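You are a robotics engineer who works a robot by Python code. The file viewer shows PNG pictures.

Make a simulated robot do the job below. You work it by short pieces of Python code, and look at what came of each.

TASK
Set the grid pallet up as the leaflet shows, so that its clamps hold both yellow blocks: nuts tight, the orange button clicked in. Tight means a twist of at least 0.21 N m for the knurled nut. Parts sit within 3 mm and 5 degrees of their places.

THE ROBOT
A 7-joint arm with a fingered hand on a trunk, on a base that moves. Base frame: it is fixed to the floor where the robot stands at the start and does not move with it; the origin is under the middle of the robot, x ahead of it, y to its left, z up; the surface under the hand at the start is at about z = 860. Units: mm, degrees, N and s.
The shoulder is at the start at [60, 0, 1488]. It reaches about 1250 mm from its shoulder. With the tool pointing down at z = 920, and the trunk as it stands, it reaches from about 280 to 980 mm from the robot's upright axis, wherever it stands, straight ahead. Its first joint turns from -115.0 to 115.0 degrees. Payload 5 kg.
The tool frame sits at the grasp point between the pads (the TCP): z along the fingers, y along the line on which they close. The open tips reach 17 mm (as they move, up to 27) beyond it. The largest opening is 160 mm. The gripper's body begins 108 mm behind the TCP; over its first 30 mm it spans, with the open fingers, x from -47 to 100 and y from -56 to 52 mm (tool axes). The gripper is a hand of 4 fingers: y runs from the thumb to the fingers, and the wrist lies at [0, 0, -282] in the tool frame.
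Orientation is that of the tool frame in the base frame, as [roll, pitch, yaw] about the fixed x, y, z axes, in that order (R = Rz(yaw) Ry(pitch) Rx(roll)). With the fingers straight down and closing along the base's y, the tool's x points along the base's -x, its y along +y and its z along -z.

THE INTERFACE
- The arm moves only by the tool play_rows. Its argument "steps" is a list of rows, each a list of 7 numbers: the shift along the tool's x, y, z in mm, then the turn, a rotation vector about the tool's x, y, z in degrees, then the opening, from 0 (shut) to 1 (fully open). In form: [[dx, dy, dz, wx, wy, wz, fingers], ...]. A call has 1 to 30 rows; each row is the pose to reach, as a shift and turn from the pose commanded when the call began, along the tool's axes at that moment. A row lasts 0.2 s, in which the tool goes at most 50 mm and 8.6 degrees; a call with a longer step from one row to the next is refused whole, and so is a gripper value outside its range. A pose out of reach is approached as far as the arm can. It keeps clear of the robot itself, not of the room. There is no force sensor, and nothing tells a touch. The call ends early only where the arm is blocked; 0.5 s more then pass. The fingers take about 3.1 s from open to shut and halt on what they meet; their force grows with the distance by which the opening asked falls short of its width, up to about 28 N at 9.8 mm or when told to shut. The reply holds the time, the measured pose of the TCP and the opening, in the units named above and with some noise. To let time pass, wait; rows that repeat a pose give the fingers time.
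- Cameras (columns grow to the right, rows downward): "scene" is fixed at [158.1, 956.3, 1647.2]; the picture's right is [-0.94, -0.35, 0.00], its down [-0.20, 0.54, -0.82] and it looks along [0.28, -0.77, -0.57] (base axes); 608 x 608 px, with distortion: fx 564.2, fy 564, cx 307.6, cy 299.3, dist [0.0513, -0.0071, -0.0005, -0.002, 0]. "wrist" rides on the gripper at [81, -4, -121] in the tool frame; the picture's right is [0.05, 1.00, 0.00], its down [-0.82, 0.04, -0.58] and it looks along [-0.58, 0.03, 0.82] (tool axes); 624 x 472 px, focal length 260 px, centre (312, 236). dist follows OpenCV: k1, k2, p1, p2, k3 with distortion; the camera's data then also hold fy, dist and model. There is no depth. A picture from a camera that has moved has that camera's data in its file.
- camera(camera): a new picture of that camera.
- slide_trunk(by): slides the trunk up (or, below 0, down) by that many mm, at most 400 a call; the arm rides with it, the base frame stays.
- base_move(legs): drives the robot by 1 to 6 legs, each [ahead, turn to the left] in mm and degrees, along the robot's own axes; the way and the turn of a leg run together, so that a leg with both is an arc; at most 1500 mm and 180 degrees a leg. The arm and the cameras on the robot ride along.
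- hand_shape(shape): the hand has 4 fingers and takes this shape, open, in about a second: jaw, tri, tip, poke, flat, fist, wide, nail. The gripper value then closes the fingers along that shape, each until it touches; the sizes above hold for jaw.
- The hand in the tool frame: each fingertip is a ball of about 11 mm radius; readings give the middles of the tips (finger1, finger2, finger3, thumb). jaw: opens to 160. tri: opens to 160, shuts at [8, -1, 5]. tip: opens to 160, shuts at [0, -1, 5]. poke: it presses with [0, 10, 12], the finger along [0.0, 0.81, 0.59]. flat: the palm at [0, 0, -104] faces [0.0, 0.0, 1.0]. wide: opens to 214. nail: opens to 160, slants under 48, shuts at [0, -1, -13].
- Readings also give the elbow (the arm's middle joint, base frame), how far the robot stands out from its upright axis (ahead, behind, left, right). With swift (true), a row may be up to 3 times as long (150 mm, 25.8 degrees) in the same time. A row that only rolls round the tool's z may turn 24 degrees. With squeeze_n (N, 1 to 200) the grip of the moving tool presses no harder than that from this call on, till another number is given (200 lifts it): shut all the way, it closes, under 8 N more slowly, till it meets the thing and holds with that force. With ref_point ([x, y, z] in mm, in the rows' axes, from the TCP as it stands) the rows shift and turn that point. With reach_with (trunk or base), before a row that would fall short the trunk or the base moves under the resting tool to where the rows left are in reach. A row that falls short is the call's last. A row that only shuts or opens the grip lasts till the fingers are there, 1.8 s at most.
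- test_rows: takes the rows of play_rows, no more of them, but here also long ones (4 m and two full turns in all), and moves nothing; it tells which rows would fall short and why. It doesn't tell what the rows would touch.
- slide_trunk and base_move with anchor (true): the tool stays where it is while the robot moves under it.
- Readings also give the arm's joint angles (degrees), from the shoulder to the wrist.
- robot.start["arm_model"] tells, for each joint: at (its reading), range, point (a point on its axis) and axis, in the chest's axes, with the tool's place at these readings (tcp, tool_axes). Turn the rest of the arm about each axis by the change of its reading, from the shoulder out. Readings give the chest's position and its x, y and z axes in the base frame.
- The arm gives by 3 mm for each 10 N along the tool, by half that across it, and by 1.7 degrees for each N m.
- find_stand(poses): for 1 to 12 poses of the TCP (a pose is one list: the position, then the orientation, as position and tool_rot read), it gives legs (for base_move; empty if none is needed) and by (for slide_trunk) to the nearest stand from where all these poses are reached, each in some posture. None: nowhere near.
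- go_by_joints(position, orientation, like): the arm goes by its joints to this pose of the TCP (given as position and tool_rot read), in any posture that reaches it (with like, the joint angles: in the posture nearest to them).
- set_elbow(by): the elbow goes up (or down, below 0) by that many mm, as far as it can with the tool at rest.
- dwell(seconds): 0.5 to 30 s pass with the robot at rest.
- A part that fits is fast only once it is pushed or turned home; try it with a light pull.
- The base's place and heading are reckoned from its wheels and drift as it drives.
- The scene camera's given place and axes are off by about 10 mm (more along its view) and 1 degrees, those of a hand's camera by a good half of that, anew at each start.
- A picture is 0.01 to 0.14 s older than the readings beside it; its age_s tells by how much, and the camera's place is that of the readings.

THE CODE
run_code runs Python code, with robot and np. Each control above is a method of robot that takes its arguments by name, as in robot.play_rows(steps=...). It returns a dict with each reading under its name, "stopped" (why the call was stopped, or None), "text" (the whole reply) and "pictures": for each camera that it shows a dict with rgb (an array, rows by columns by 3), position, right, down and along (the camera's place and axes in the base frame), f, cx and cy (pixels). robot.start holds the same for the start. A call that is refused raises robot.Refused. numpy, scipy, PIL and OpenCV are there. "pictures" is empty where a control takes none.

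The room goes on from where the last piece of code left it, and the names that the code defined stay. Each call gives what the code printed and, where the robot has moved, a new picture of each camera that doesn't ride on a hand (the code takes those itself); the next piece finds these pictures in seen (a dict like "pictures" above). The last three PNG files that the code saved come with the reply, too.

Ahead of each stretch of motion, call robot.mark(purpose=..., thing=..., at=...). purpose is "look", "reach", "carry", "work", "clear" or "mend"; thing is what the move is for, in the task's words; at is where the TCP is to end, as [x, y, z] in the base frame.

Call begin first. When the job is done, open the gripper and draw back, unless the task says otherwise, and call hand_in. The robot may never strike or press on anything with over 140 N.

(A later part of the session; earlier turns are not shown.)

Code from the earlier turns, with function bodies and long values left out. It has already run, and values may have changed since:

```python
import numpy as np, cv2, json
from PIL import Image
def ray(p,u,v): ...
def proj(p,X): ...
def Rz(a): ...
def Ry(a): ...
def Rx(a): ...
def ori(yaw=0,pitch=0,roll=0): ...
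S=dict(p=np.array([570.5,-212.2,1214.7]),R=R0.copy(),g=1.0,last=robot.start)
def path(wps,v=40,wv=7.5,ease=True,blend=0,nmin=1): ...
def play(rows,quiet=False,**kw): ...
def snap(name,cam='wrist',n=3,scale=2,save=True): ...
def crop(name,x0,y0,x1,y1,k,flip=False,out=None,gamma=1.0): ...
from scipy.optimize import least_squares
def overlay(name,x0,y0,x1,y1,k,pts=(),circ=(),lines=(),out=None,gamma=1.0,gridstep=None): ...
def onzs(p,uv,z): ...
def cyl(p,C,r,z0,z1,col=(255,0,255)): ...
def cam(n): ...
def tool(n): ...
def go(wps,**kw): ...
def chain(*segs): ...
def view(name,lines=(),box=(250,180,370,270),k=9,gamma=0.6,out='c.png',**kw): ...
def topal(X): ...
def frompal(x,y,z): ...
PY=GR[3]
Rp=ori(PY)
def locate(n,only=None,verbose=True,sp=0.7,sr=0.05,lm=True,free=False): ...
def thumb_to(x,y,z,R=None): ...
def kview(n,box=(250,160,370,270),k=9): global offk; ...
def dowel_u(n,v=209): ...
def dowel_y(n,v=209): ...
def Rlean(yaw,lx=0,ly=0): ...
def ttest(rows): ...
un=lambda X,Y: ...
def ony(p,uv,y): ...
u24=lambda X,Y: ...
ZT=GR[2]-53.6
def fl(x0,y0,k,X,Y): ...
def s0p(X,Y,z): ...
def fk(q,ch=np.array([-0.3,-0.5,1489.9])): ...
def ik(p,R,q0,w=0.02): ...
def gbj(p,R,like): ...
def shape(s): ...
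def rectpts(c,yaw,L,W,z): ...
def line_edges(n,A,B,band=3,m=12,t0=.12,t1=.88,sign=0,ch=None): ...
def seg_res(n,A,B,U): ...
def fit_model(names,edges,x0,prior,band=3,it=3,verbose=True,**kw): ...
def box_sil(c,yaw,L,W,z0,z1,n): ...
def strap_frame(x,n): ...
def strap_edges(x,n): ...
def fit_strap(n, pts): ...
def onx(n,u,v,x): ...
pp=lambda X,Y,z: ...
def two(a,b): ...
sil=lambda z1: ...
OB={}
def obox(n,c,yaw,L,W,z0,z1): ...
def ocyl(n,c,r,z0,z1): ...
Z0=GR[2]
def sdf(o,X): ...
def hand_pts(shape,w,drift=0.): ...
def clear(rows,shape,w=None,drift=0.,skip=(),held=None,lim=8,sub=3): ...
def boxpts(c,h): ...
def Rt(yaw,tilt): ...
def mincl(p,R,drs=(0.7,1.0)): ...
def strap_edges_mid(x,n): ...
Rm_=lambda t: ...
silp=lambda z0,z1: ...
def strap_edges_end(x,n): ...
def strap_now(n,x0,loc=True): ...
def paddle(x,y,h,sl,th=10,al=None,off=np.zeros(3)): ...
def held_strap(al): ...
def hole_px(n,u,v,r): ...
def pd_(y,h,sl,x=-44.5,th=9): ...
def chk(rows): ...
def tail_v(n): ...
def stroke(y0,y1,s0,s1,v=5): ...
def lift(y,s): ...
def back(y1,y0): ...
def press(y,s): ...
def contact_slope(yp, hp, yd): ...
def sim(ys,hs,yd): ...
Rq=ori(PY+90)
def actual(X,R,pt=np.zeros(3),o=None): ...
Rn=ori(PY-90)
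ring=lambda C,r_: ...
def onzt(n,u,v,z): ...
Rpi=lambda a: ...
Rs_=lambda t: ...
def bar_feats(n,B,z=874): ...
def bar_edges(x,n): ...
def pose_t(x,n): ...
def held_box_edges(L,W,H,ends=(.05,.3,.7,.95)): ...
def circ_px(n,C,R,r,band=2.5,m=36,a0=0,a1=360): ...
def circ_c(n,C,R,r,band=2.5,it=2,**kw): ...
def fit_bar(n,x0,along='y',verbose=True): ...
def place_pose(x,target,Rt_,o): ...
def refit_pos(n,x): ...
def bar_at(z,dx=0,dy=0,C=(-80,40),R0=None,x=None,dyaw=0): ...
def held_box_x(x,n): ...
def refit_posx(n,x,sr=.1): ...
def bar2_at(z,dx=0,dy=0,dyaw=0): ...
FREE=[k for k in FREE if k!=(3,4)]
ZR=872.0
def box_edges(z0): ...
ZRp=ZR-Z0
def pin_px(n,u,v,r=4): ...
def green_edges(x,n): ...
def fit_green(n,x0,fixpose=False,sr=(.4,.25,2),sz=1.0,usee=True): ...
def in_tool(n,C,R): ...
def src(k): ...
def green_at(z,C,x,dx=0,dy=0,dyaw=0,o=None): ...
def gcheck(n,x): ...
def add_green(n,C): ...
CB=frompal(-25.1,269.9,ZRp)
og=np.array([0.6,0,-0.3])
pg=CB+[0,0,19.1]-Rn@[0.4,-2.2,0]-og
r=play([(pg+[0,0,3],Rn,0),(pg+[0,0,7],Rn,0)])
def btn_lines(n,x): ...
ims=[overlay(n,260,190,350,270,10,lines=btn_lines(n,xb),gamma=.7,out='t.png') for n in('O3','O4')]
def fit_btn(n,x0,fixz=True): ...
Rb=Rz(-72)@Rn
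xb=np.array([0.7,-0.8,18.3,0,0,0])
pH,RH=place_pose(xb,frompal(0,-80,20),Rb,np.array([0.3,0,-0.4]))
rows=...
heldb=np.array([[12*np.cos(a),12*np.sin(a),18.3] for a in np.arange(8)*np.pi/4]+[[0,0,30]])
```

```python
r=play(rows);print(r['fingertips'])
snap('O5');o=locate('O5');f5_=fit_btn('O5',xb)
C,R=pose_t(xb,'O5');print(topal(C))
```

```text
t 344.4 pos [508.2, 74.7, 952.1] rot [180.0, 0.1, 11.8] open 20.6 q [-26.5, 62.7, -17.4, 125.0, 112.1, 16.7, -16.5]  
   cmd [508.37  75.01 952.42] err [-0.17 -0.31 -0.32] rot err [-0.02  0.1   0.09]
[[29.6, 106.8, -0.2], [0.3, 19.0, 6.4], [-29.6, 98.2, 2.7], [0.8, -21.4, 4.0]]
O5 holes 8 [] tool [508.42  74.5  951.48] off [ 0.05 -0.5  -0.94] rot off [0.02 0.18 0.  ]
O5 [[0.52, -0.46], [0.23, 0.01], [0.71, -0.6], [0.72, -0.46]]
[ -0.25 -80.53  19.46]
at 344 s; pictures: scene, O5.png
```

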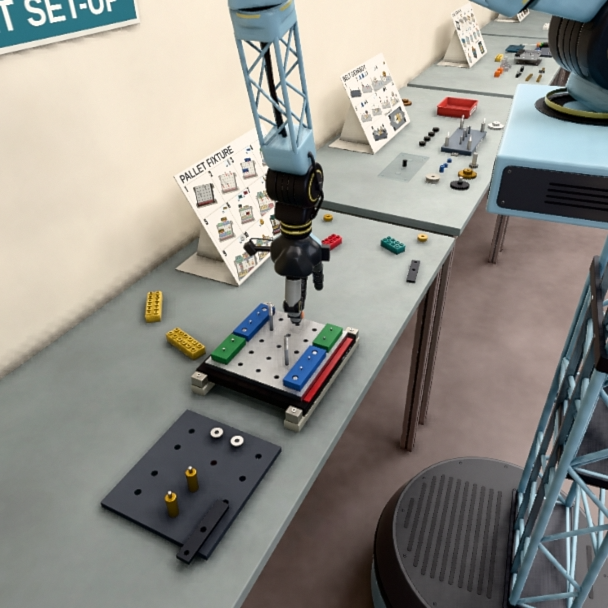

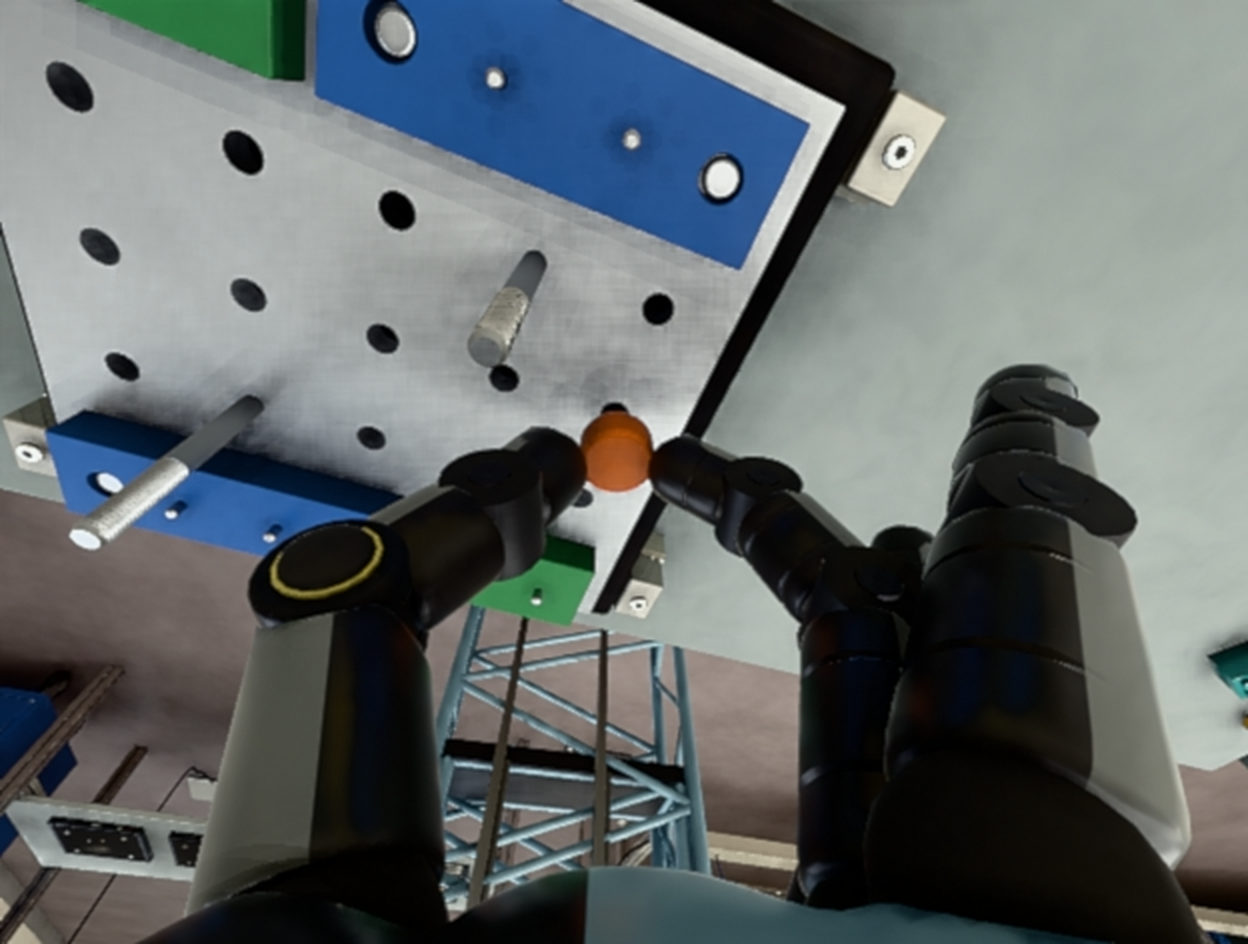

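```python
xb=np.array([0.6,-0.5,18.3,0,0,0])
def btn_at(z,o,dx=0,dy=0): return place_pose(xb,frompal(dx,-80+dy,z),Rb,np.array(o))
p,R=btn_at(12.5,[0.2,-0.2,-0.7])
go([(p,R,0)],v=4)
def bcheck(n):
    snap(n,save=False);o=locate(n);f_=fit_btn(n,xb);C,R=pose_t(xb,n);print(topal(C),S['last']['opening'],S['last']['fingertips']);return o
o=bcheck('O6')
```

```text
t 345.5 pos [509.4, 76.1, 945.1] rot [180.0, 0.1, 11.8] open 20.6 q [-27.0, 63.7, -17.7, 124.5, 113.1, 17.2, -17.0]  
   cmd [508.51  75.52 945.22] err [ 0.89  0.58 -0.12] rot err [-0.02  0.1   0.09]
O6 holes 8 [] tool [508.31  75.52 944.55] off [-0.2   0.   -0.67] rot off [-0.04  0.18  0.05]
O6 [[0.47, -0.44], [0.3, -0.14], [0.66, -0.56], [0.71, -0.39]]
[ -0.47 -79.86  12.53] 20.6 [[29.6, 106.8, -0.2], [0.3, 19.0, 6.4], [-29.6, 98.2, 2.7], [0.8, -21.4, 4.0]]
at 346 s; pictures: scene
```

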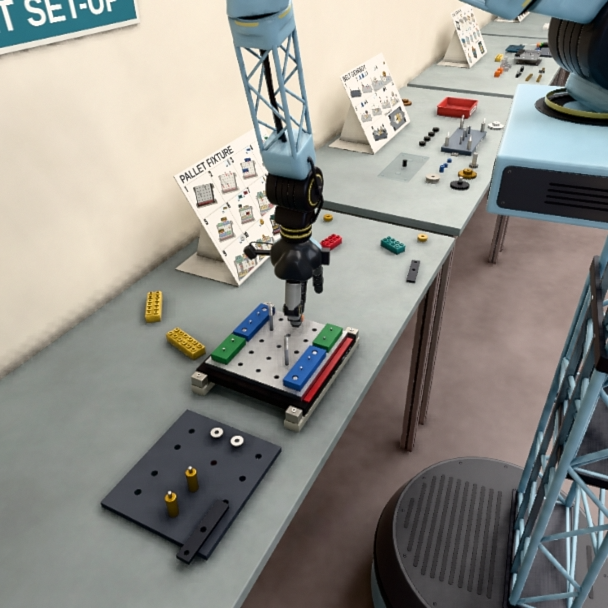

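```python
ob=[-0.05,-0.1,-0.7]
p,R=btn_at(7,ob)
go([(p,R,0)],v=2,ease=False)
o=bcheck('O7')
```

```text
t 346.6 pos [506.9, 75.0, 941.3] rot [180.0, 0.1, 11.8] open 20.6 q [-27.3, 64.3, -18.0, 124.2, 113.8, 17.6, -17.3]  
   cmd [508.76  75.42 939.72] err [-1.86 -0.42  1.58] rot err [-0.02  0.1   0.09]
O7 holes 8 [] tool [507.91  75.41 940.35] off [-0.85 -0.01  0.63] rot off [-0.04  0.2   0.02]
O7 [[0.76, -0.25], [0.18, -0.31], [0.76, -0.79], [1.22, -0.23]]
[ -0.87 -80.02   8.33] 20.6 [[29.6, 106.8, -0.2], [-0.3, 20.0, 6.1], [-29.6, 98.2, 2.7], [-0.3, -20.9, 2.8]]
at 347 s; pictures: scene
```

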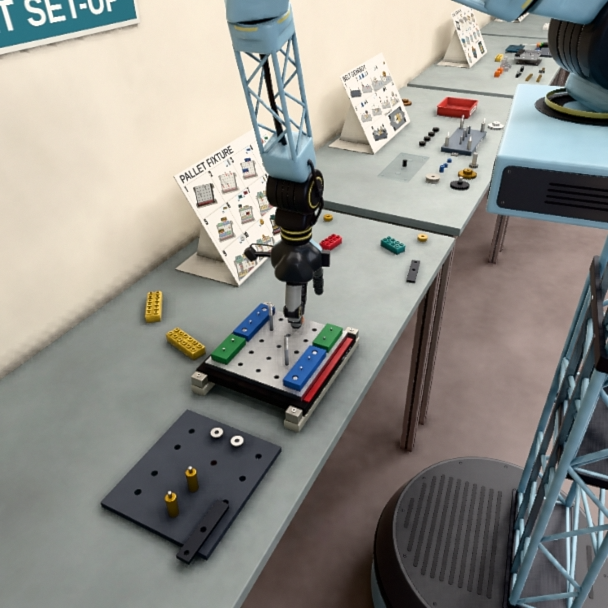

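```python
ims=[overlay(n,270,185,345,260,12,lines=btn_lines(n,xb)+[(proj(cam(n),frompal(0,-80,0)+5.15*np.c_[np.cos(np.linspace(0,6.3,50)),np.sin(np.linspace(0,6.3,50)),np.zeros(50)]),(0,255,255))],gamma=.7,out='t.png') for n in('O6','O7')]
Image.fromarray(np.hstack(ims)).save('c.png')
snap('O7s','scene',n=5,save=False);crop('O7s',275,295,320,340,16,out='t.png')
```

```text
at 347 s; pictures: c.png, t.png
```

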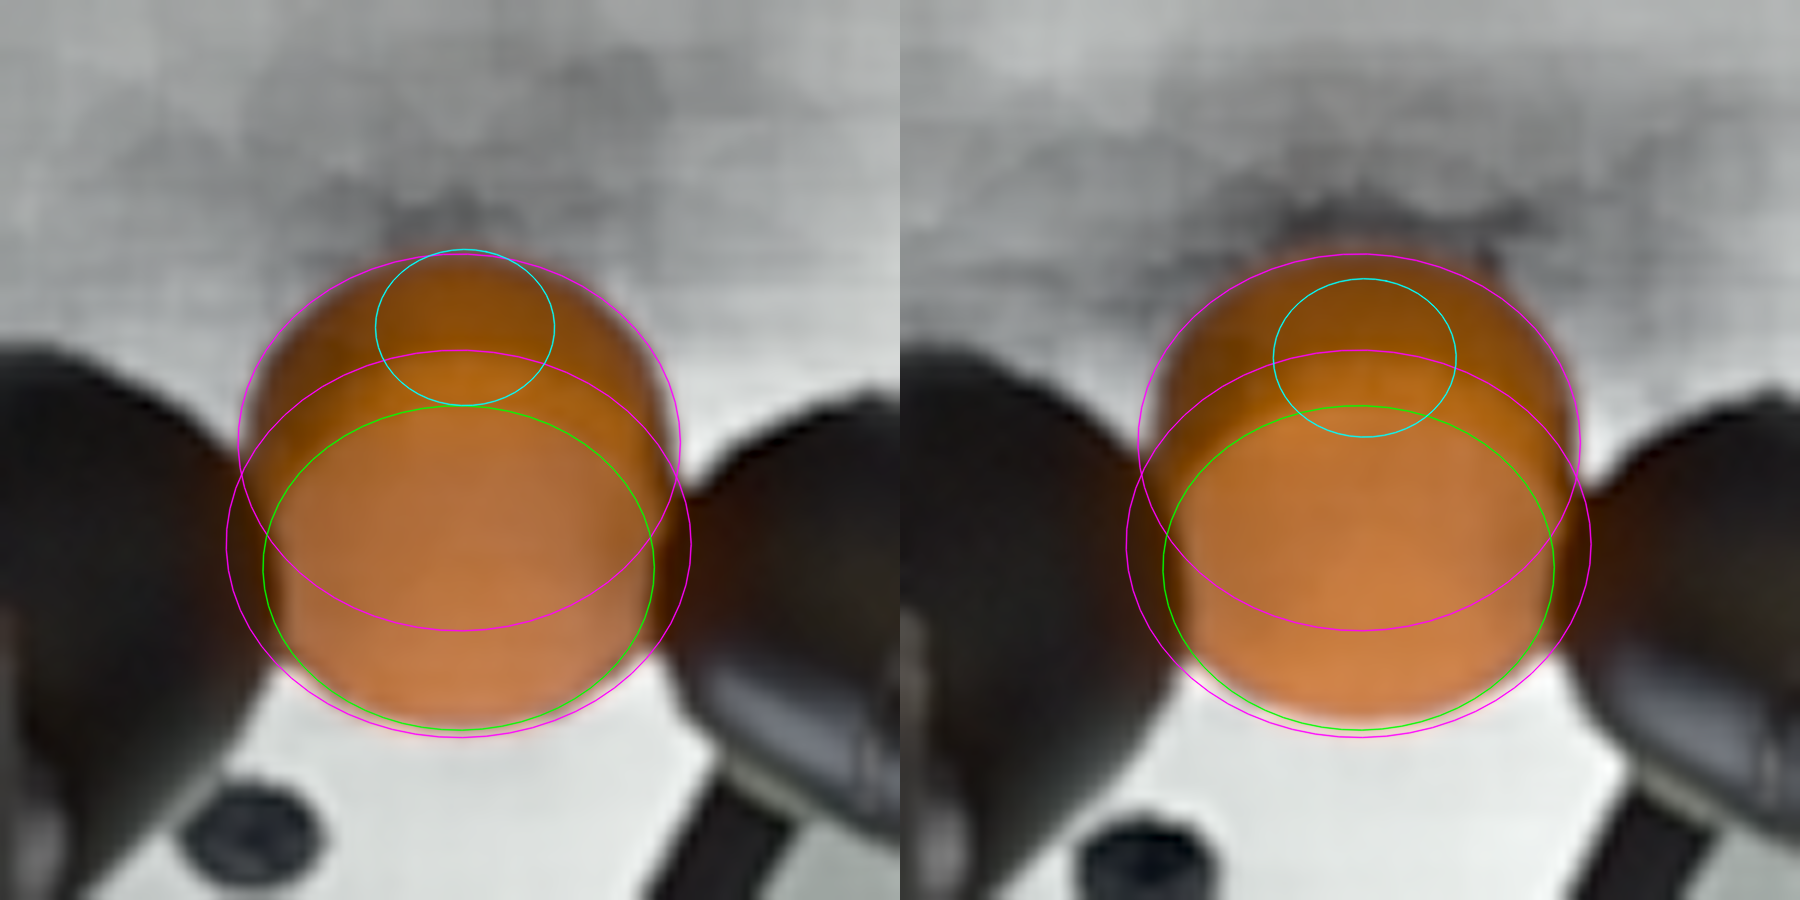

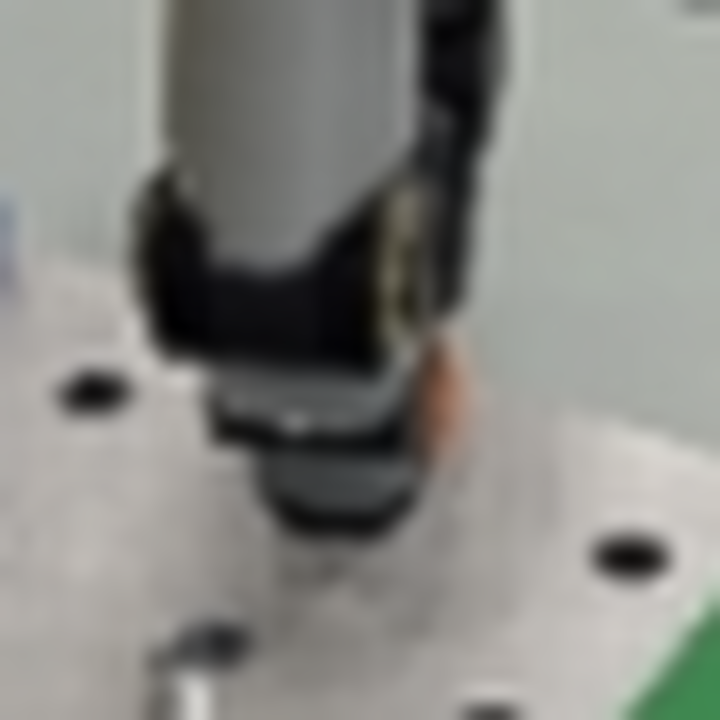

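```python
p,R=btn_at(6.5,[-0.5,-0.1,-0.7]);p2,R=btn_at(4,[-0.5,-0.1,-0.7])
play([(p,R,0),((p+p2)/2,R,0),(p2,R,0)])
o=bcheck('O8')
ims=[overlay(n,270,185,345,260,12,lines=btn_lines(n,xb),gamma=.7,out='t.png') for n in('O7','O8')]
Image.fromarray(np.hstack(ims)).save('c.png')
```

```text
t 347.3 pos [508.7, 75.8, 938.0] rot [179.9, 0.2, 11.7] open 20.7 q [-27.3, 64.7, -17.9, 124.0, 113.8, 17.6, -17.3]  
   cmd [509.21  75.42 936.72] err [-0.51  0.38  1.28] rot err [-0.14  0.18 -0.01]
O8 holes 7 [] tool [508.26  75.51 937.73] off [-0.94  0.09  1.01] rot off [-0.06  0.2   0.02]
O8 [[0.6, 0.01], [0.13, -0.08], [0.63, -0.59], [0.75, -0.16]]
[ -0.52 -79.88   5.71] 20.7 [[29.6, 106.8, -0.2], [-0.3, 20.0, 6.1], [-29.6, 98.2, 2.7], [-0.3, -20.9, 2.8]]
at 347 s; pictures: scene, t.png, c.png
```

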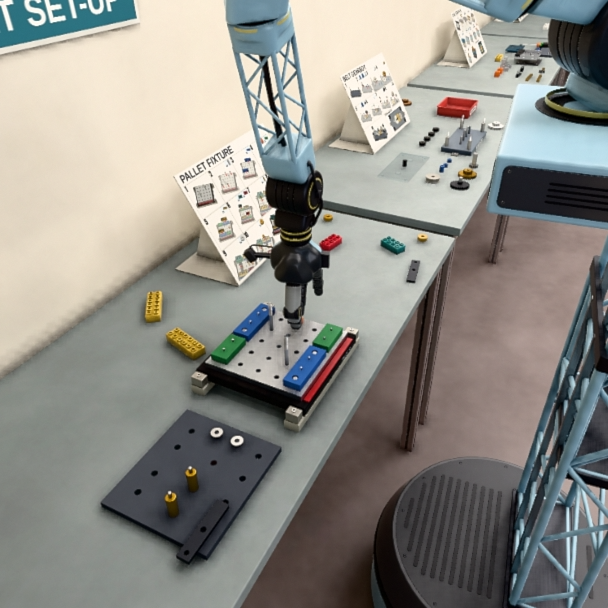

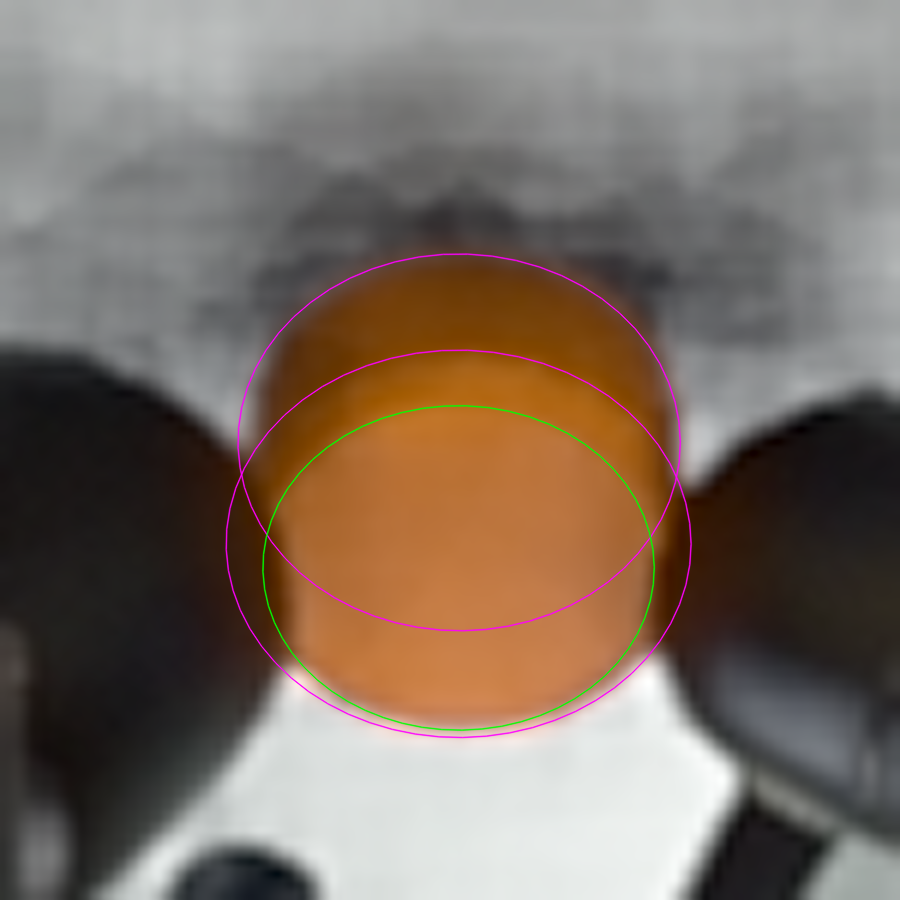

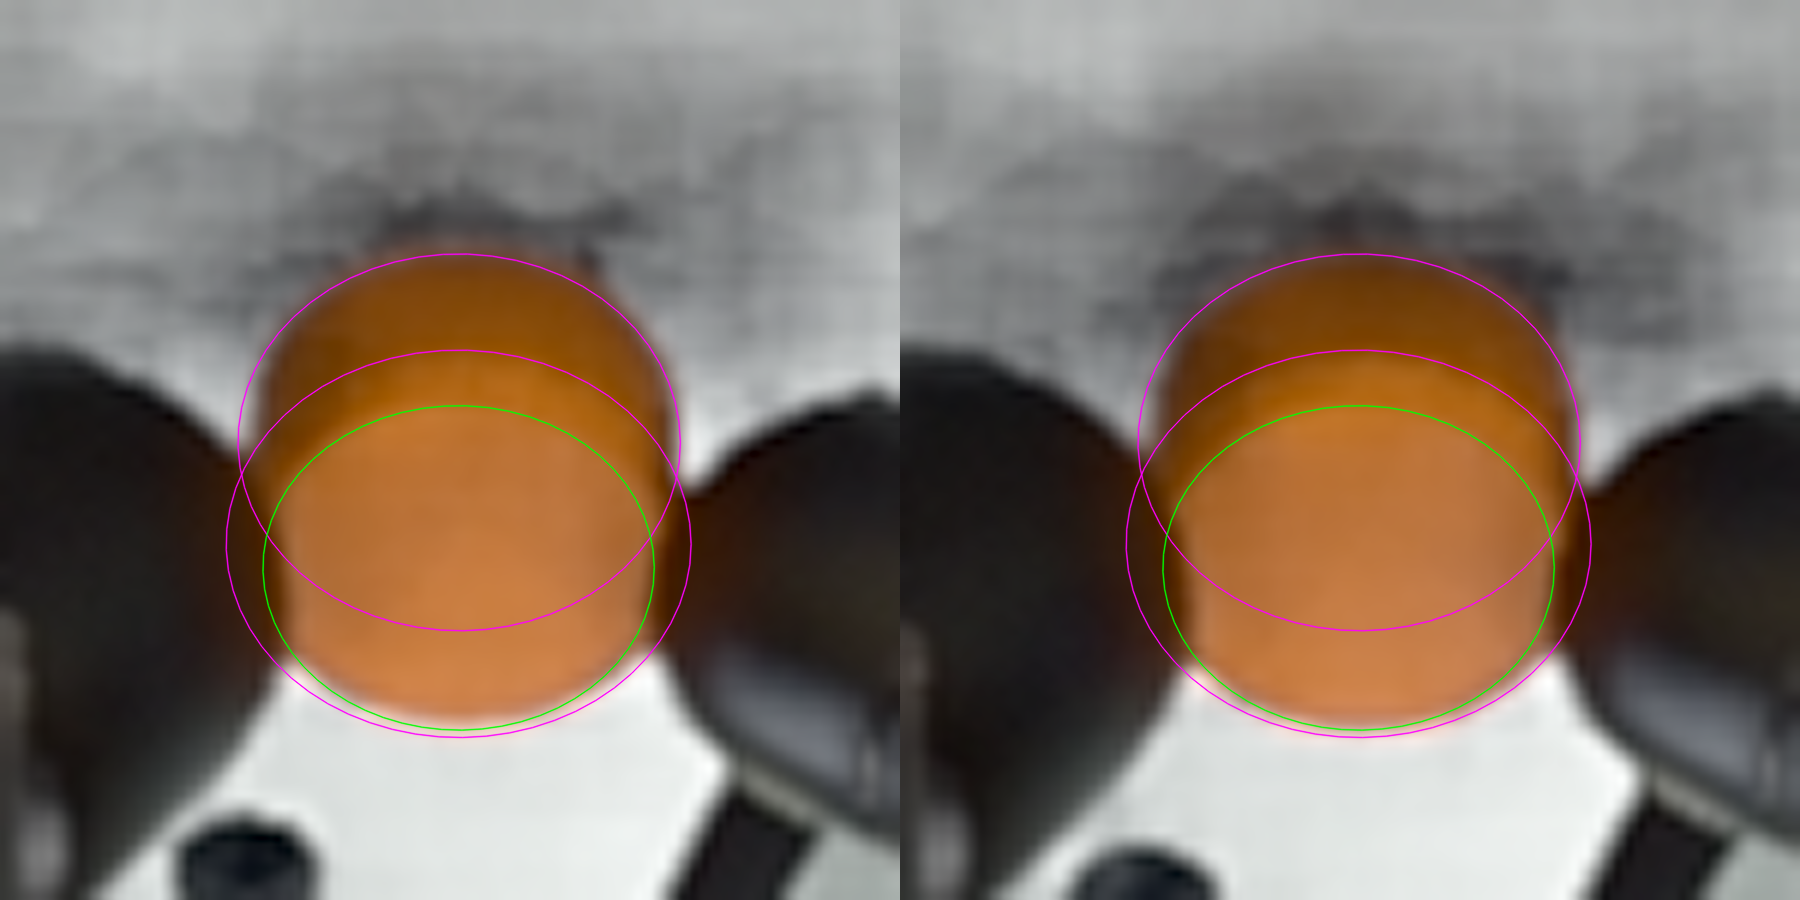

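```python
robot.mark(purpose='work',thing='orange button',at=[float(v) for v in btn_at(0,[-0.8,0,0])[0]])
rows=[btn_at(z,[-0.8,0,-0.7])+(0,) for z in(3,1.5,0,-1.5)]
play(rows,squeeze_n=12)
o=bcheck('O9')
ims=[overlay(n,270,185,345,260,12,lines=btn_lines(n,xb),gamma=.7,out='t.png') for n in('O8','O9')]
Image.fromarray(np.hstack(ims)).save('c.png')
```

```text
t 348.6 pos [508.8, 75.3, 934.3] rot [-179.9, 0.2, 11.7] open 20.7 q [-27.4, 65.2, -18.1, 123.6, 114.2, 18.1, -17.5]  
   cmd [509.51  75.32 931.22] err [-0.71 -0.02  3.08] rot err [ 0.06  0.22 -0.01]
O9 holes 7 [] tool [508.66  75.51 933.76] off [-0.84  0.19  2.55] rot off [ 0.1   0.16 -0.03]
O9 [[0.38, -1.03], [0.35, -1.92], [0.83, -2.08], [0.36, -0.88]]
[ -0.12 -79.79   1.75] 20.7 [[29.6, 106.8, -0.2], [0.2, 18.3, 5.2], [-29.9, 95.4, 4.0], [-0.7, -22.0, 3.6]]
at 349 s; pictures: scene, t.png, c.png
```

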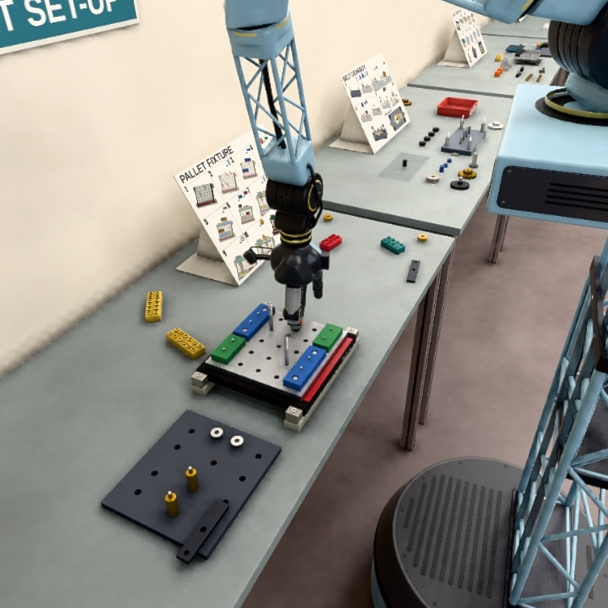

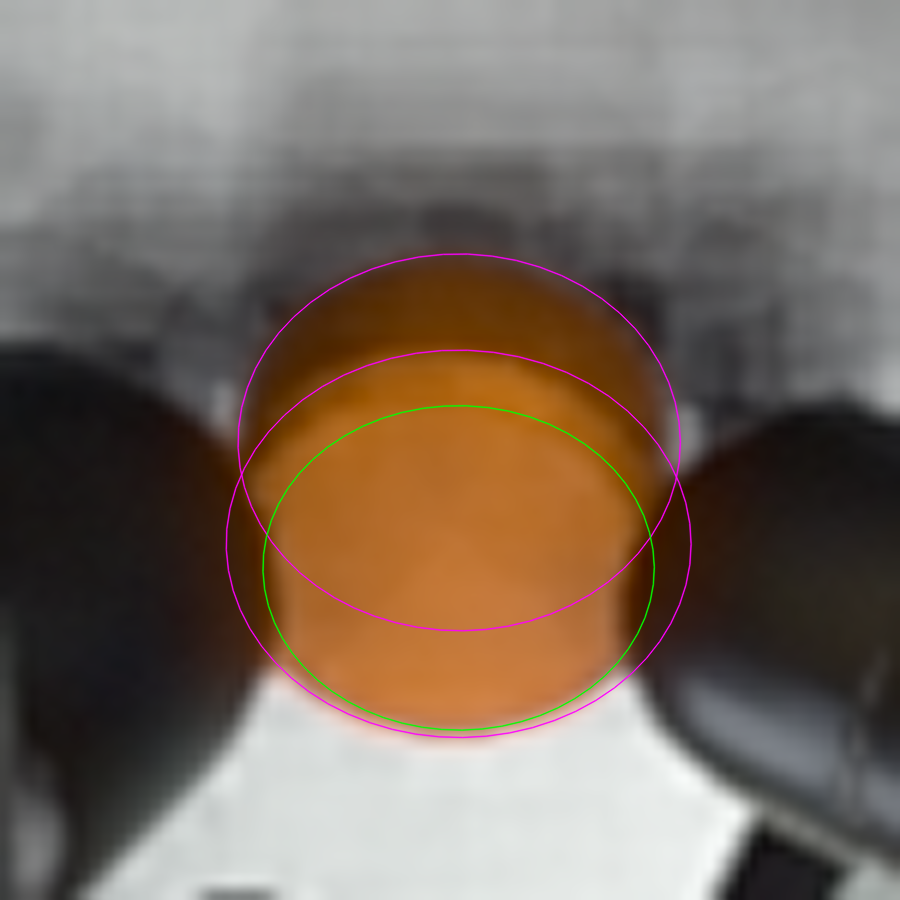

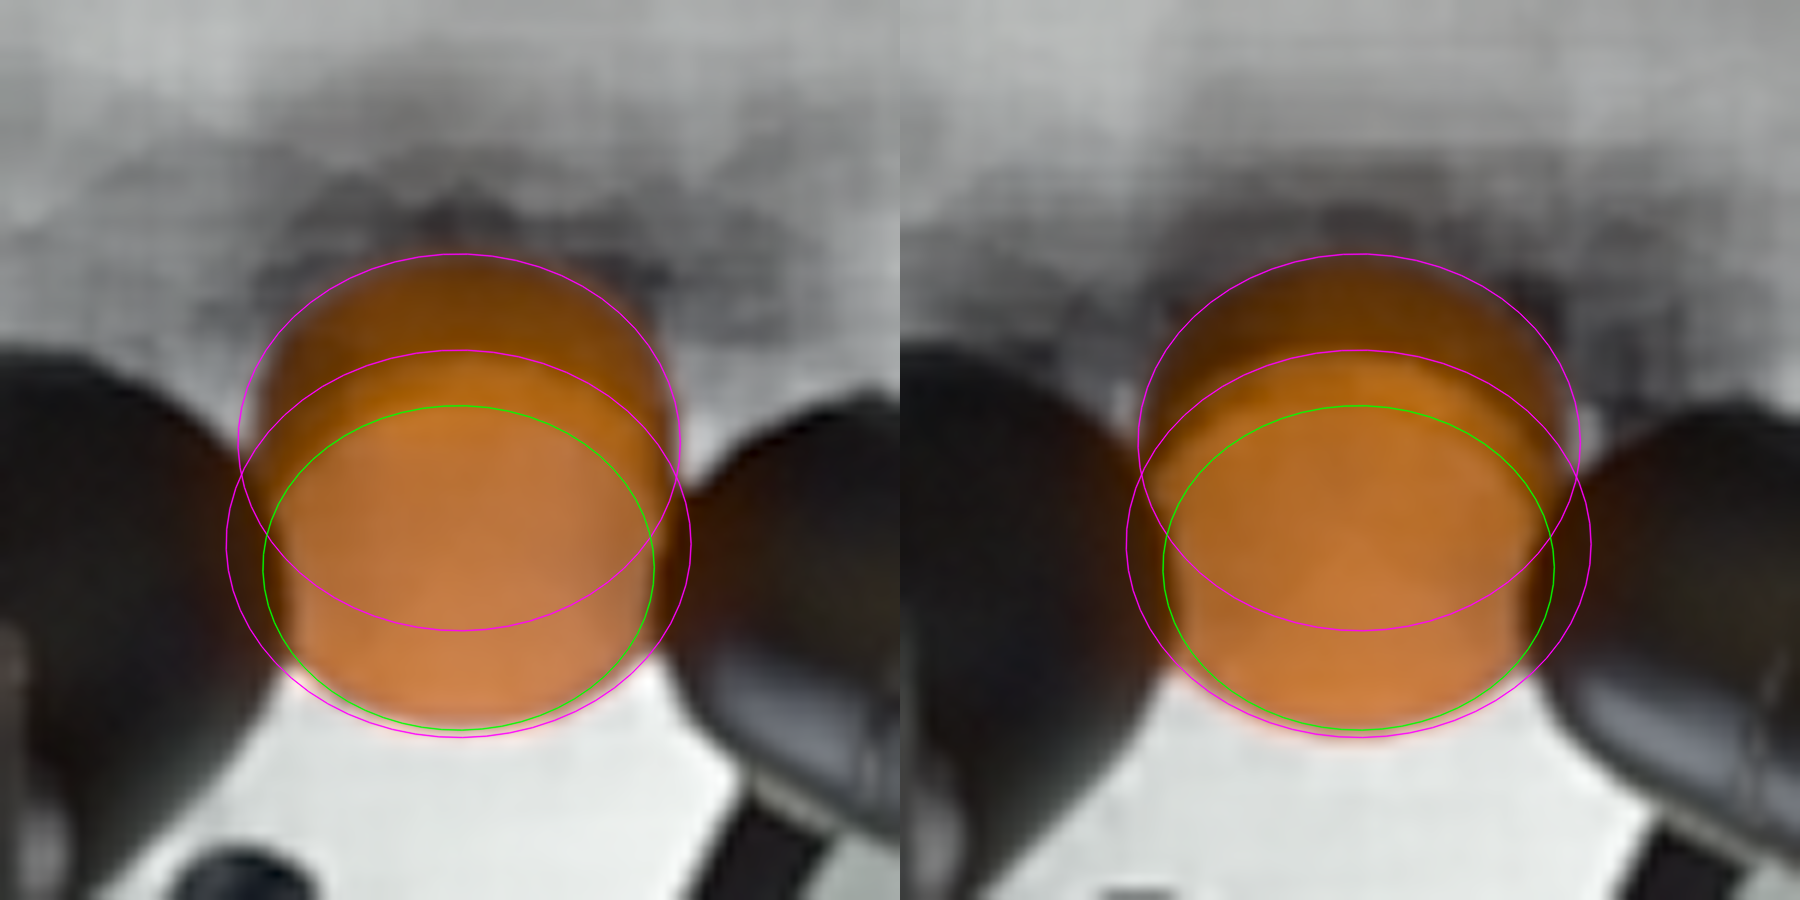

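```python
HB=frompal(0,-80,0)
def btn_height(n):
    "height of the button's foot over the plate, its axis taken as the hole's"
    p=cam(n);tp,tR=tool(n);R=Rb;out=[]
    for r_,z,a0,a1 in[(12,0,-50,50),(12,10,-45,45),(10,12,-50,50),(10.6,11.6,140,220)]:
        h=1.
        for it in range(3):
            U=circ_px(n,HB+[0,0,h+z],R,r_,band=2.0 if it==0 else 1.4,m=24,a0=a0,a1=a1)
            if len(U)<5: h=np.nan;break
            h=least_squares(lambda q:np.linalg.norm((onzs(p,U,Z0+z+q[0])-HB)[:,:2],axis=1)-r_,[h],loss='soft_l1',f_scale=.15).x[0]
        out.append(h)
    print(n,'heights',np.round(out,2));return out
p0=S['p'].copy()
play([(p0+[0,0,2.5],Rb,0)],quiet=True)
play([(p0+[0,0,2.5],Rb,30/160)])
snap('O10',save=False);locate('O10');btn_height('O10')
view('O10',cyl(cam('O10'),HB,12,Z0,Z0+10)+cyl(cam('O10'),HB,10,Z0+12,Z0+12,col=(0,255,0)),box=(265,185,350,260),k=12)
```

```text
t 350.7 pos [509.6, 75.0, 933.6] rot [179.9, 0.2, 11.8] open 29.7 q [-27.4, 65.2, -18.1, 123.7, 114.2, 18.0, -17.5]  
   cmd [509.51  75.32 933.72] err [ 0.09 -0.32 -0.12] rot err [-0.14  0.18  0.09]
O10 holes 8 [] tool [509.14  74.56 934.06] off [-0.37 -0.76  0.34] rot off [0.   0.27 0.01]
O10 heights [1.96 2.17 0.62 1.89]
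at 351 s; pictures: scene, c.png
```

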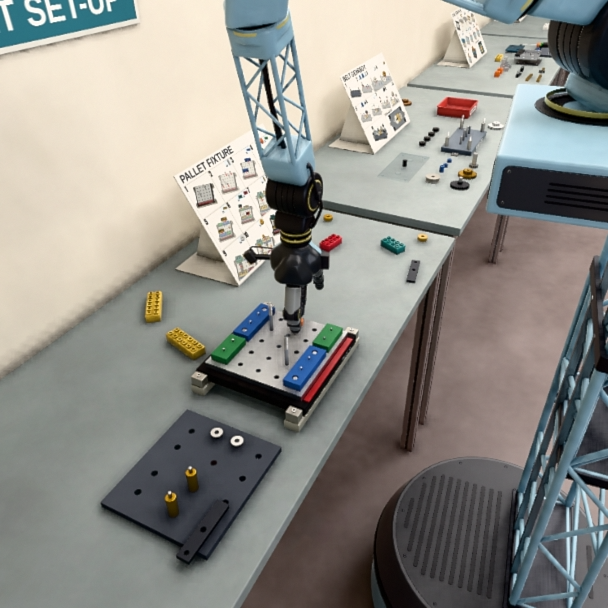

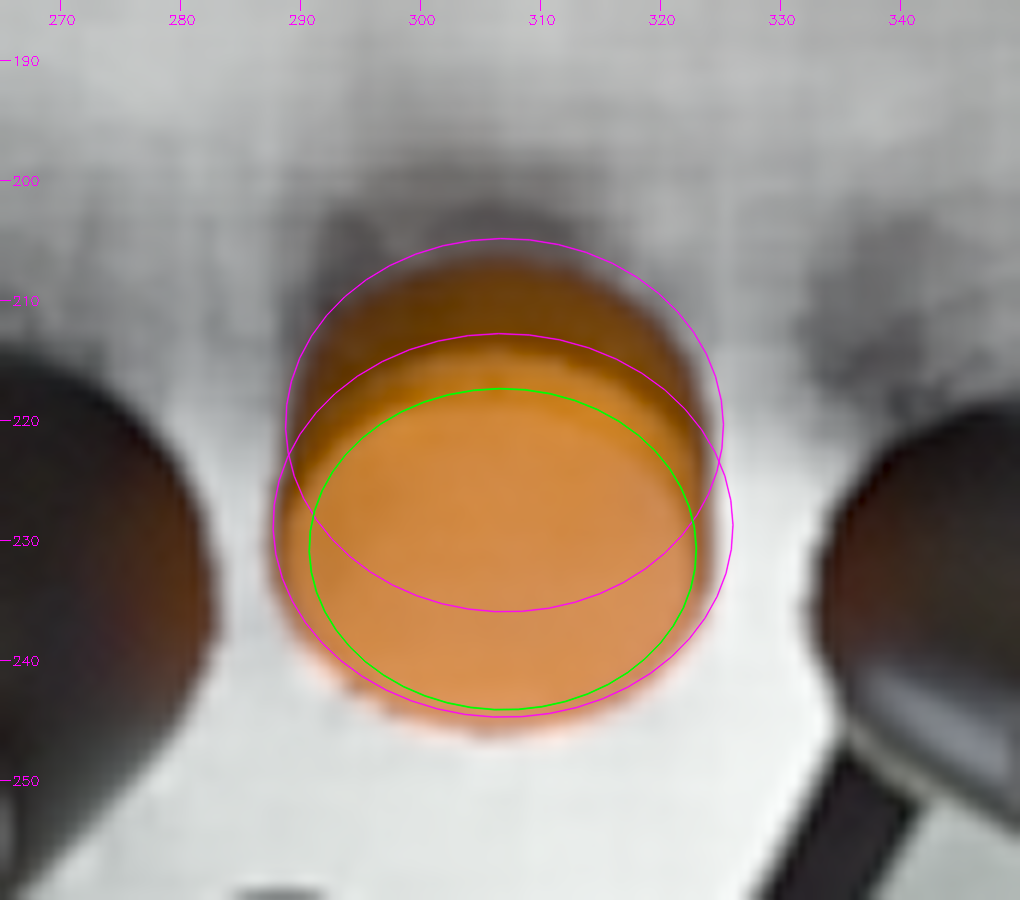

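```python
ob=np.array([-0.5,-0.2,0])
pc=lambda z,y=6.0:HB+[0,0,z]-Rb@[0.3,y,0]-ob
rows=[(pc(27,0),Rb,30/160),(pc(35,2),Rb,24/160),(pc(38,5),Rb,12/160),(pc(38),Rb,0),(pc(38),Rb,0)]+[(pc(z),Rb,0) for z in(35,32,29,26,23)]
clear(rows,'tip',drift=1,lim=6)
r=play(rows,squeeze_n=25);print(r['fingertips'])
snap('O11',save=False);locate('O11');btn_height('O11');print(topal(tool('O11')[0]))
view('O11',cyl(cam('O11'),HB,12,Z0,Z0+10)+cyl(cam('O11'),HB,10,Z0+12,Z0+12,col=(0,255,0)),box=(265,175,360,260),k=11)
```

```text
clear: plate-thnail 3.7@9, plate-f2nail 4.1@9
t 354.1 pos [507.9, 80.4, 942.1] rot [179.8, -0.1, 11.7] open 0.0 q [-27.4, 64.1, -17.3, 124.1, 114.1, 16.8, -17.2]  
   cmd [508.18  81.95 936.72] err [-0.28 -1.55  5.38] rot err [-0.18 -0.14 -0.01]
[[29.9, 99.3, 2.5], [0.3, 6.4, 5.0], [-30.4, 99.5, 3.8], [-0.1, -10.6, 2.6]]
O11 holes 8 [] tool [508.19  80.24 942.42] off [ 0.01 -1.71  5.7 ] rot off [-0.19  0.06  0.01]
O11 heights [ 0.38  0.37 -0.72   nan]
[ -1.47 -75.83  28.7 ]
at 354 s; pictures: scene, c.png
```

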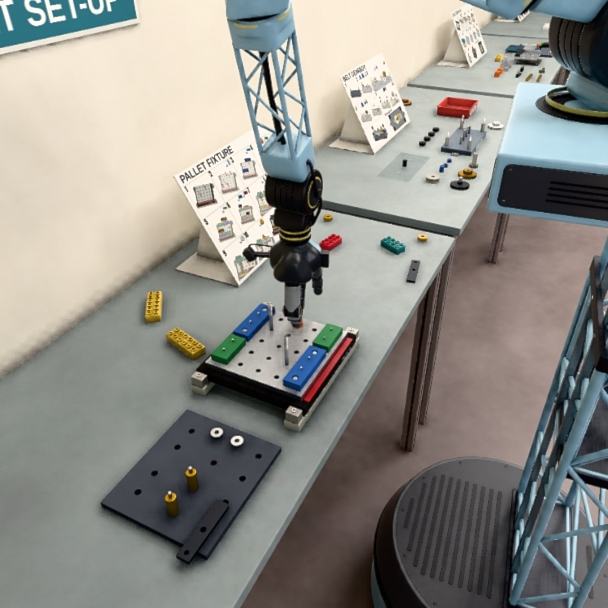

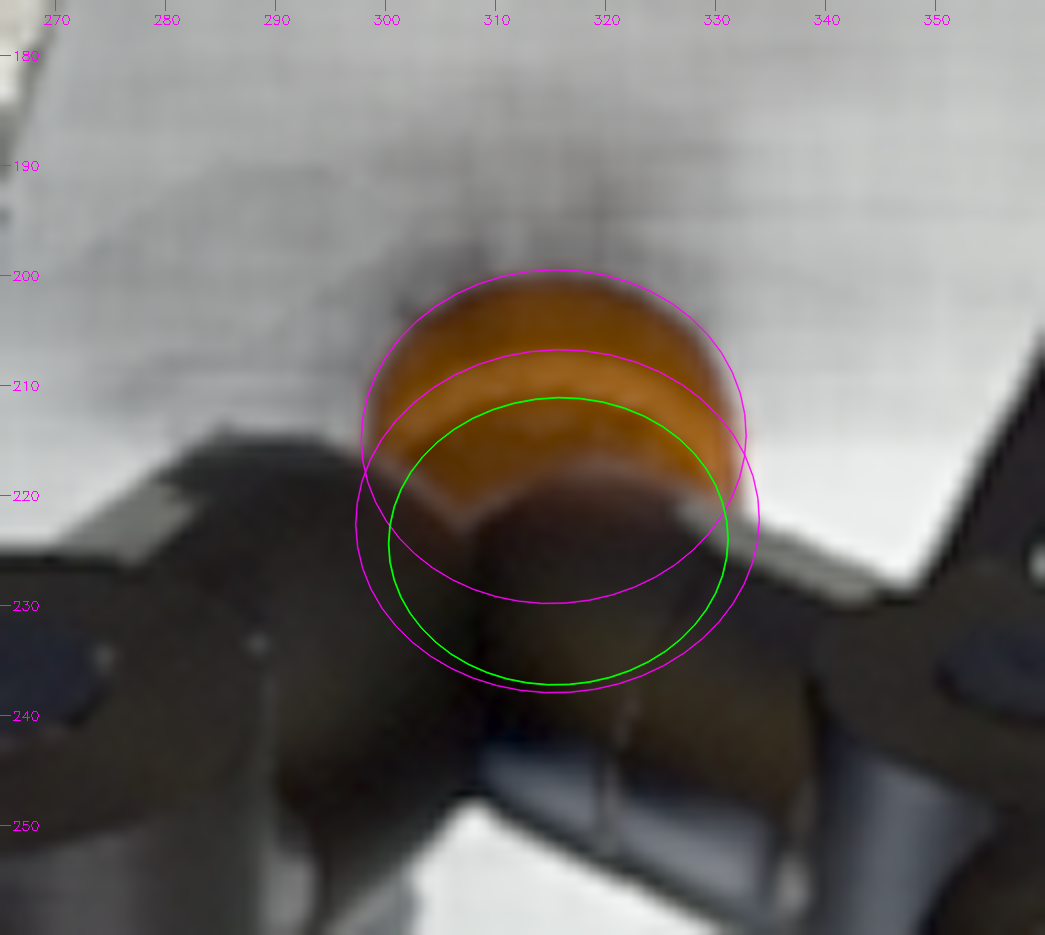

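```python
r=play([(pc(z),Rb,0) for z in(21,19)]);print(r['fingertips'])
snap('O12',save=False);locate('O12');btn_height('O12');print(topal(tool('O12')[0]))
```

```text
t 355.0 pos [508.4, 80.0, 941.8] rot [179.7, 0.0, 11.7] open 0.0 q [-27.3, 64.2, -17.3, 123.9, 113.9, 16.7, -17.1]  
   cmd [508.18  81.95 932.72] err [ 0.22 -1.95  9.08] rot err [-0.29 -0.06 -0.01]
[[30.0, 95.1, 5.7], [0.3, 5.2, 3.8], [-30.0, 94.8, 5.4], [-0.1, -10.6, 2.6]]
O12 holes 8 [] tool [508.35  79.54 941.48] off [ 0.17 -2.41  8.76] rot off [-0.27  0.05  0.01]
O12 heights [ 0.37  0.31 -0.86   nan]
[ -1.23 -76.51  27.76]
at 355 s; pictures: scene
```

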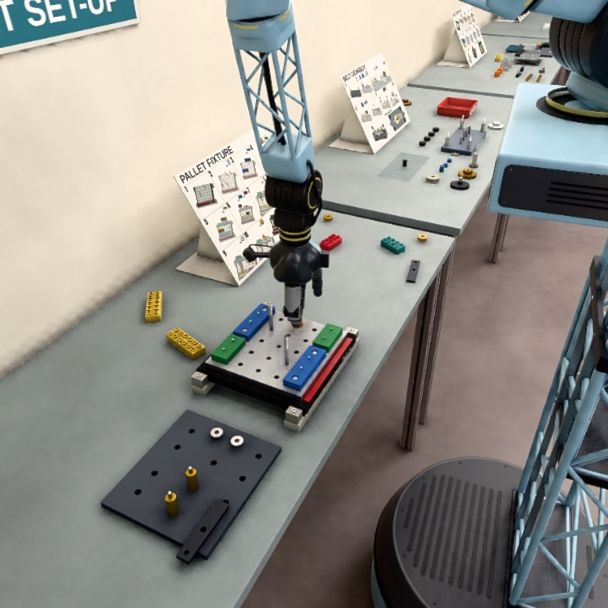

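```python
pq=lambda z:HB+[0,0,z]-Rb@[0.4,-1.2,0]-ob
rows=[(pc(27),Rb,0),(pc(34),Rb,4/160),(pq(35),Rb,18/160),(pq(33),Rb,30/160),(pq(27),Rb,31/160),(pq(21.5),Rb,31/160),(pq(19.4),Rb,31/160)]
play(rows,quiet=True)
snap('O13',save=False);locate('O13');btn_height('O13')
play([(pq(19.4),Rb,0)],squeeze_n=7,quiet=True)
r=play([(pq(20.7),Rb,0),(pq(22),Rb,0)])
snap('O14',save=False);locate('O14');btn_height('O14');print(topal(tool('O14')[0]))
```

```text
O13 holes 8 [] tool [510.02  74.94 932.34] off [ 0.47  0.06 -0.78] rot off [0.06 0.23 0.03]
O13 heights [ 0.28  0.42 -0.48  0.29]
t 358.6 pos [511.5, 74.3, 935.8] rot [179.8, 0.1, 11.7] open 20.0 q [-27.0, 65.1, -17.8, 123.5, 114.1, 17.7, -17.6]  
   cmd [509.54  74.88 935.72] err [ 1.96 -0.58  0.08] rot err [-0.22  0.06 -0.01]
O14 holes 7 [] tool [510.22  74.34 935.2 ] off [ 0.68 -0.54 -0.52] rot off [-0.03  0.14  0.05]
O14 heights [ 0.38  0.49 -0.05  0.24]
[  1.2  -81.47  21.48]
at 359 s; pictures: scene
```

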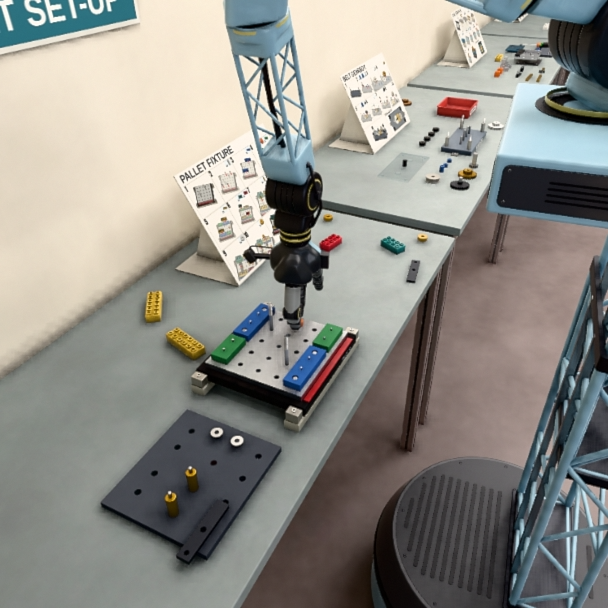

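```python
ocyl('orange',HB,12,Z0,Z0+12);FREE.remove((4,2))
print(OB['yel1'],OB['yel2'],OB['leaflet'],OB['wall'],OB['blueB'],sep='\n')
Y2=np.array([868.9,74.6,ZT]);a2=120.6-180
Ry2=ori(a2)
pY=lambda z:Y2+[0,0,z]-Ry2@[20,-1,0]
p0=S['p'].copy();S_=dict(S)
pa=frompal(50,-80,92)
rowsA=[(p0,Rb,31/160)]
S['g']=31/160
rowsA+=path([(p0+[0,0,40],Rb,40/160),(pa,Rz(22)@Rb,60/160)],v=30,blend=.6)
S['p'],S['R'],S['g']=pa,Rz(22)@Rb,1.
rowsB=path([(frompal(200,-55,85),Rz(68)@Rb,100/160),(pY(90),Ry2,56/160),(pY(55),Ry2,50/160)],v=30,blend=.8)
S.update(S_)
clear(rowsA,'tip',drift=1,lim=8);clear([(pa,Rz(22)@Rb,1.)]+rowsB[:4],'jaw',w=160,lim=15);clear(rowsB+[(pY(19.3),Ry2,46/160)],'jaw',lim=40,skip=('table',))
print(len(rowsA),len(rowsB),ttest(rowsA+rowsB+[(pY(19.3),Ry2,46/160)]))
```

```text
('b', array([730.64, 167.46, 872.06]), array([[ 0.92,  0.39,  0.  ],
       [-0.39,  0.92, -0.  ],
       [-0.  ,  0.  ,  1.  ]]), array([48.  , 16.  , 11.94]))
('b', array([868.85,  74.56, 872.06]), array([[-0.51, -0.86,  0.  ],
       [ 0.86, -0.51,  0.  ],
       [ 0.  ,  0.  ,  1.  ]]), array([48.  , 16.  , 11.94]))
('b', array([ 812.28, -298.17,  981.27]), array([[ 0.82,  0.07,  0.57],
       [-0.06,  1.  , -0.04],
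       [-0.57,  0.  ,  0.82]]), array([  3, 212, 150]))
('b', array([1050.,    0., 1400.]), array([[ 0.99,  0.11,  0.  ],
       [-0.11,  0.99, -0.  ],
       [-0.  ,  0.  ,  1.  ]]), array([  50., 1500.,  600.]))
('b', array([593.1 , 106.92, 920.72]), array([[ 0.11, -0.99,  0.  ],
       [ 0.99,  0.11,  0.  ],
       [ 0.  ,  0.  ,  1.  ]]), array([55., 18.,  7.]))
clear: plate-thnail 2.8@0, plate-f2nail 2.9@0, orange-th0 4.0@0, orange-f20 5.2@0
clear: stud3-th0 9.3@4
clear: yel2-f10 -20.5@17, yel2-th0 -13.0@17, yel2-f20 -1.8@17, stud3-th0 9.1@3, yel2-f30 28.0@17
7 17 every row is in reach
at 359 s; pictures: scene
```

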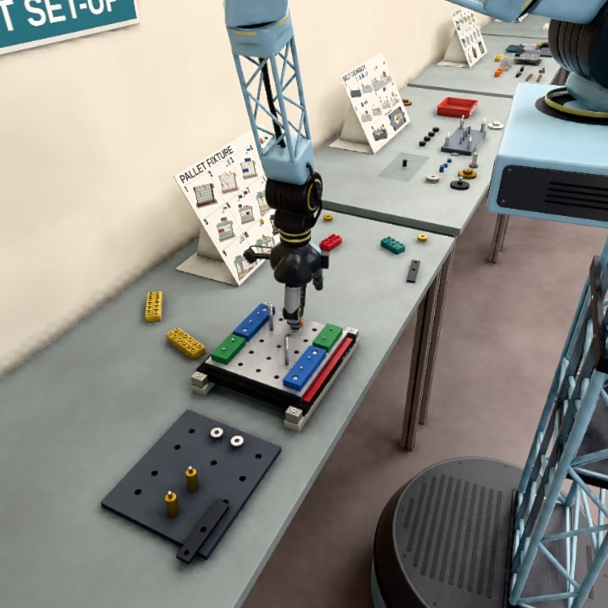

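```python
print(Ry2,Rn,Rp,Rq,PY,ori(PY-90),pY(19.3),sep='\n')
```

```text
[[ 0.92  0.4   0.01]
 [ 0.4  -0.92 -0.01]
 [ 0.01  0.01 -1.  ]]
[[ 0.11  0.99  0.  ]
 [ 0.99 -0.11  0.  ]
 [ 0.    0.   -1.  ]]
[[-0.99  0.11  0.  ]
 [ 0.11  0.99  0.  ]
 [ 0.    0.   -1.  ]]
[[-0.11 -0.99  0.  ]
 [-0.99  0.11  0.  ]
 [ 0.    0.   -1.  ]]
-6.293894665073759
[[ 0.97 -0.23  0.01]
 [-0.23 -0.97 -0.02]
 [ 0.01  0.01 -1.  ]]
[850.93  65.76 879.25]
at 359 s; pictures: none, as the robot has not moved
```

```python
R0=np.diag([-1.,1.,-1.])
def ori(yaw=0,pitch=0,roll=0): return Rz(yaw)@Ry(-pitch)@Rx(roll)@np.diag([-1.,1.,-1.])
assert np.allclose(ori(PY-90),Rn)
Ry2=ori(a2)
S_=dict(S)
S['p'],S['R'],S['g']=pa,Rz(22)@Rb,1.
rowsB=path([(frompal(200,-55,85),Rz(68)@Rb,100/160),(pY(90),Ry2,56/160),(pY(55),Ry2,50/160)],v=30,blend=.8)
S.update(S_)
clear([(pa,Rz(22)@Rb,1.)]+rowsB[:4],'jaw',w=160,lim=15);clear(rowsB+[(pY(19.3),Ry2,46/160)],'jaw',lim=40,skip=('table',))
print(len(rowsA),len(rowsB),ttest(rowsA+rowsB+[(pY(19.3),Ry2,46/160)]))
```

```text
clear: stud3-th0 9.3@4
clear: yel2-th0 7.0@15, yel2-f10 7.7@15, yel2-f20 7.7@15, yel2-f30 7.8@15, stud3-th0 9.3@3
7 15 every row is in reach
at 359 s; pictures: scene
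```

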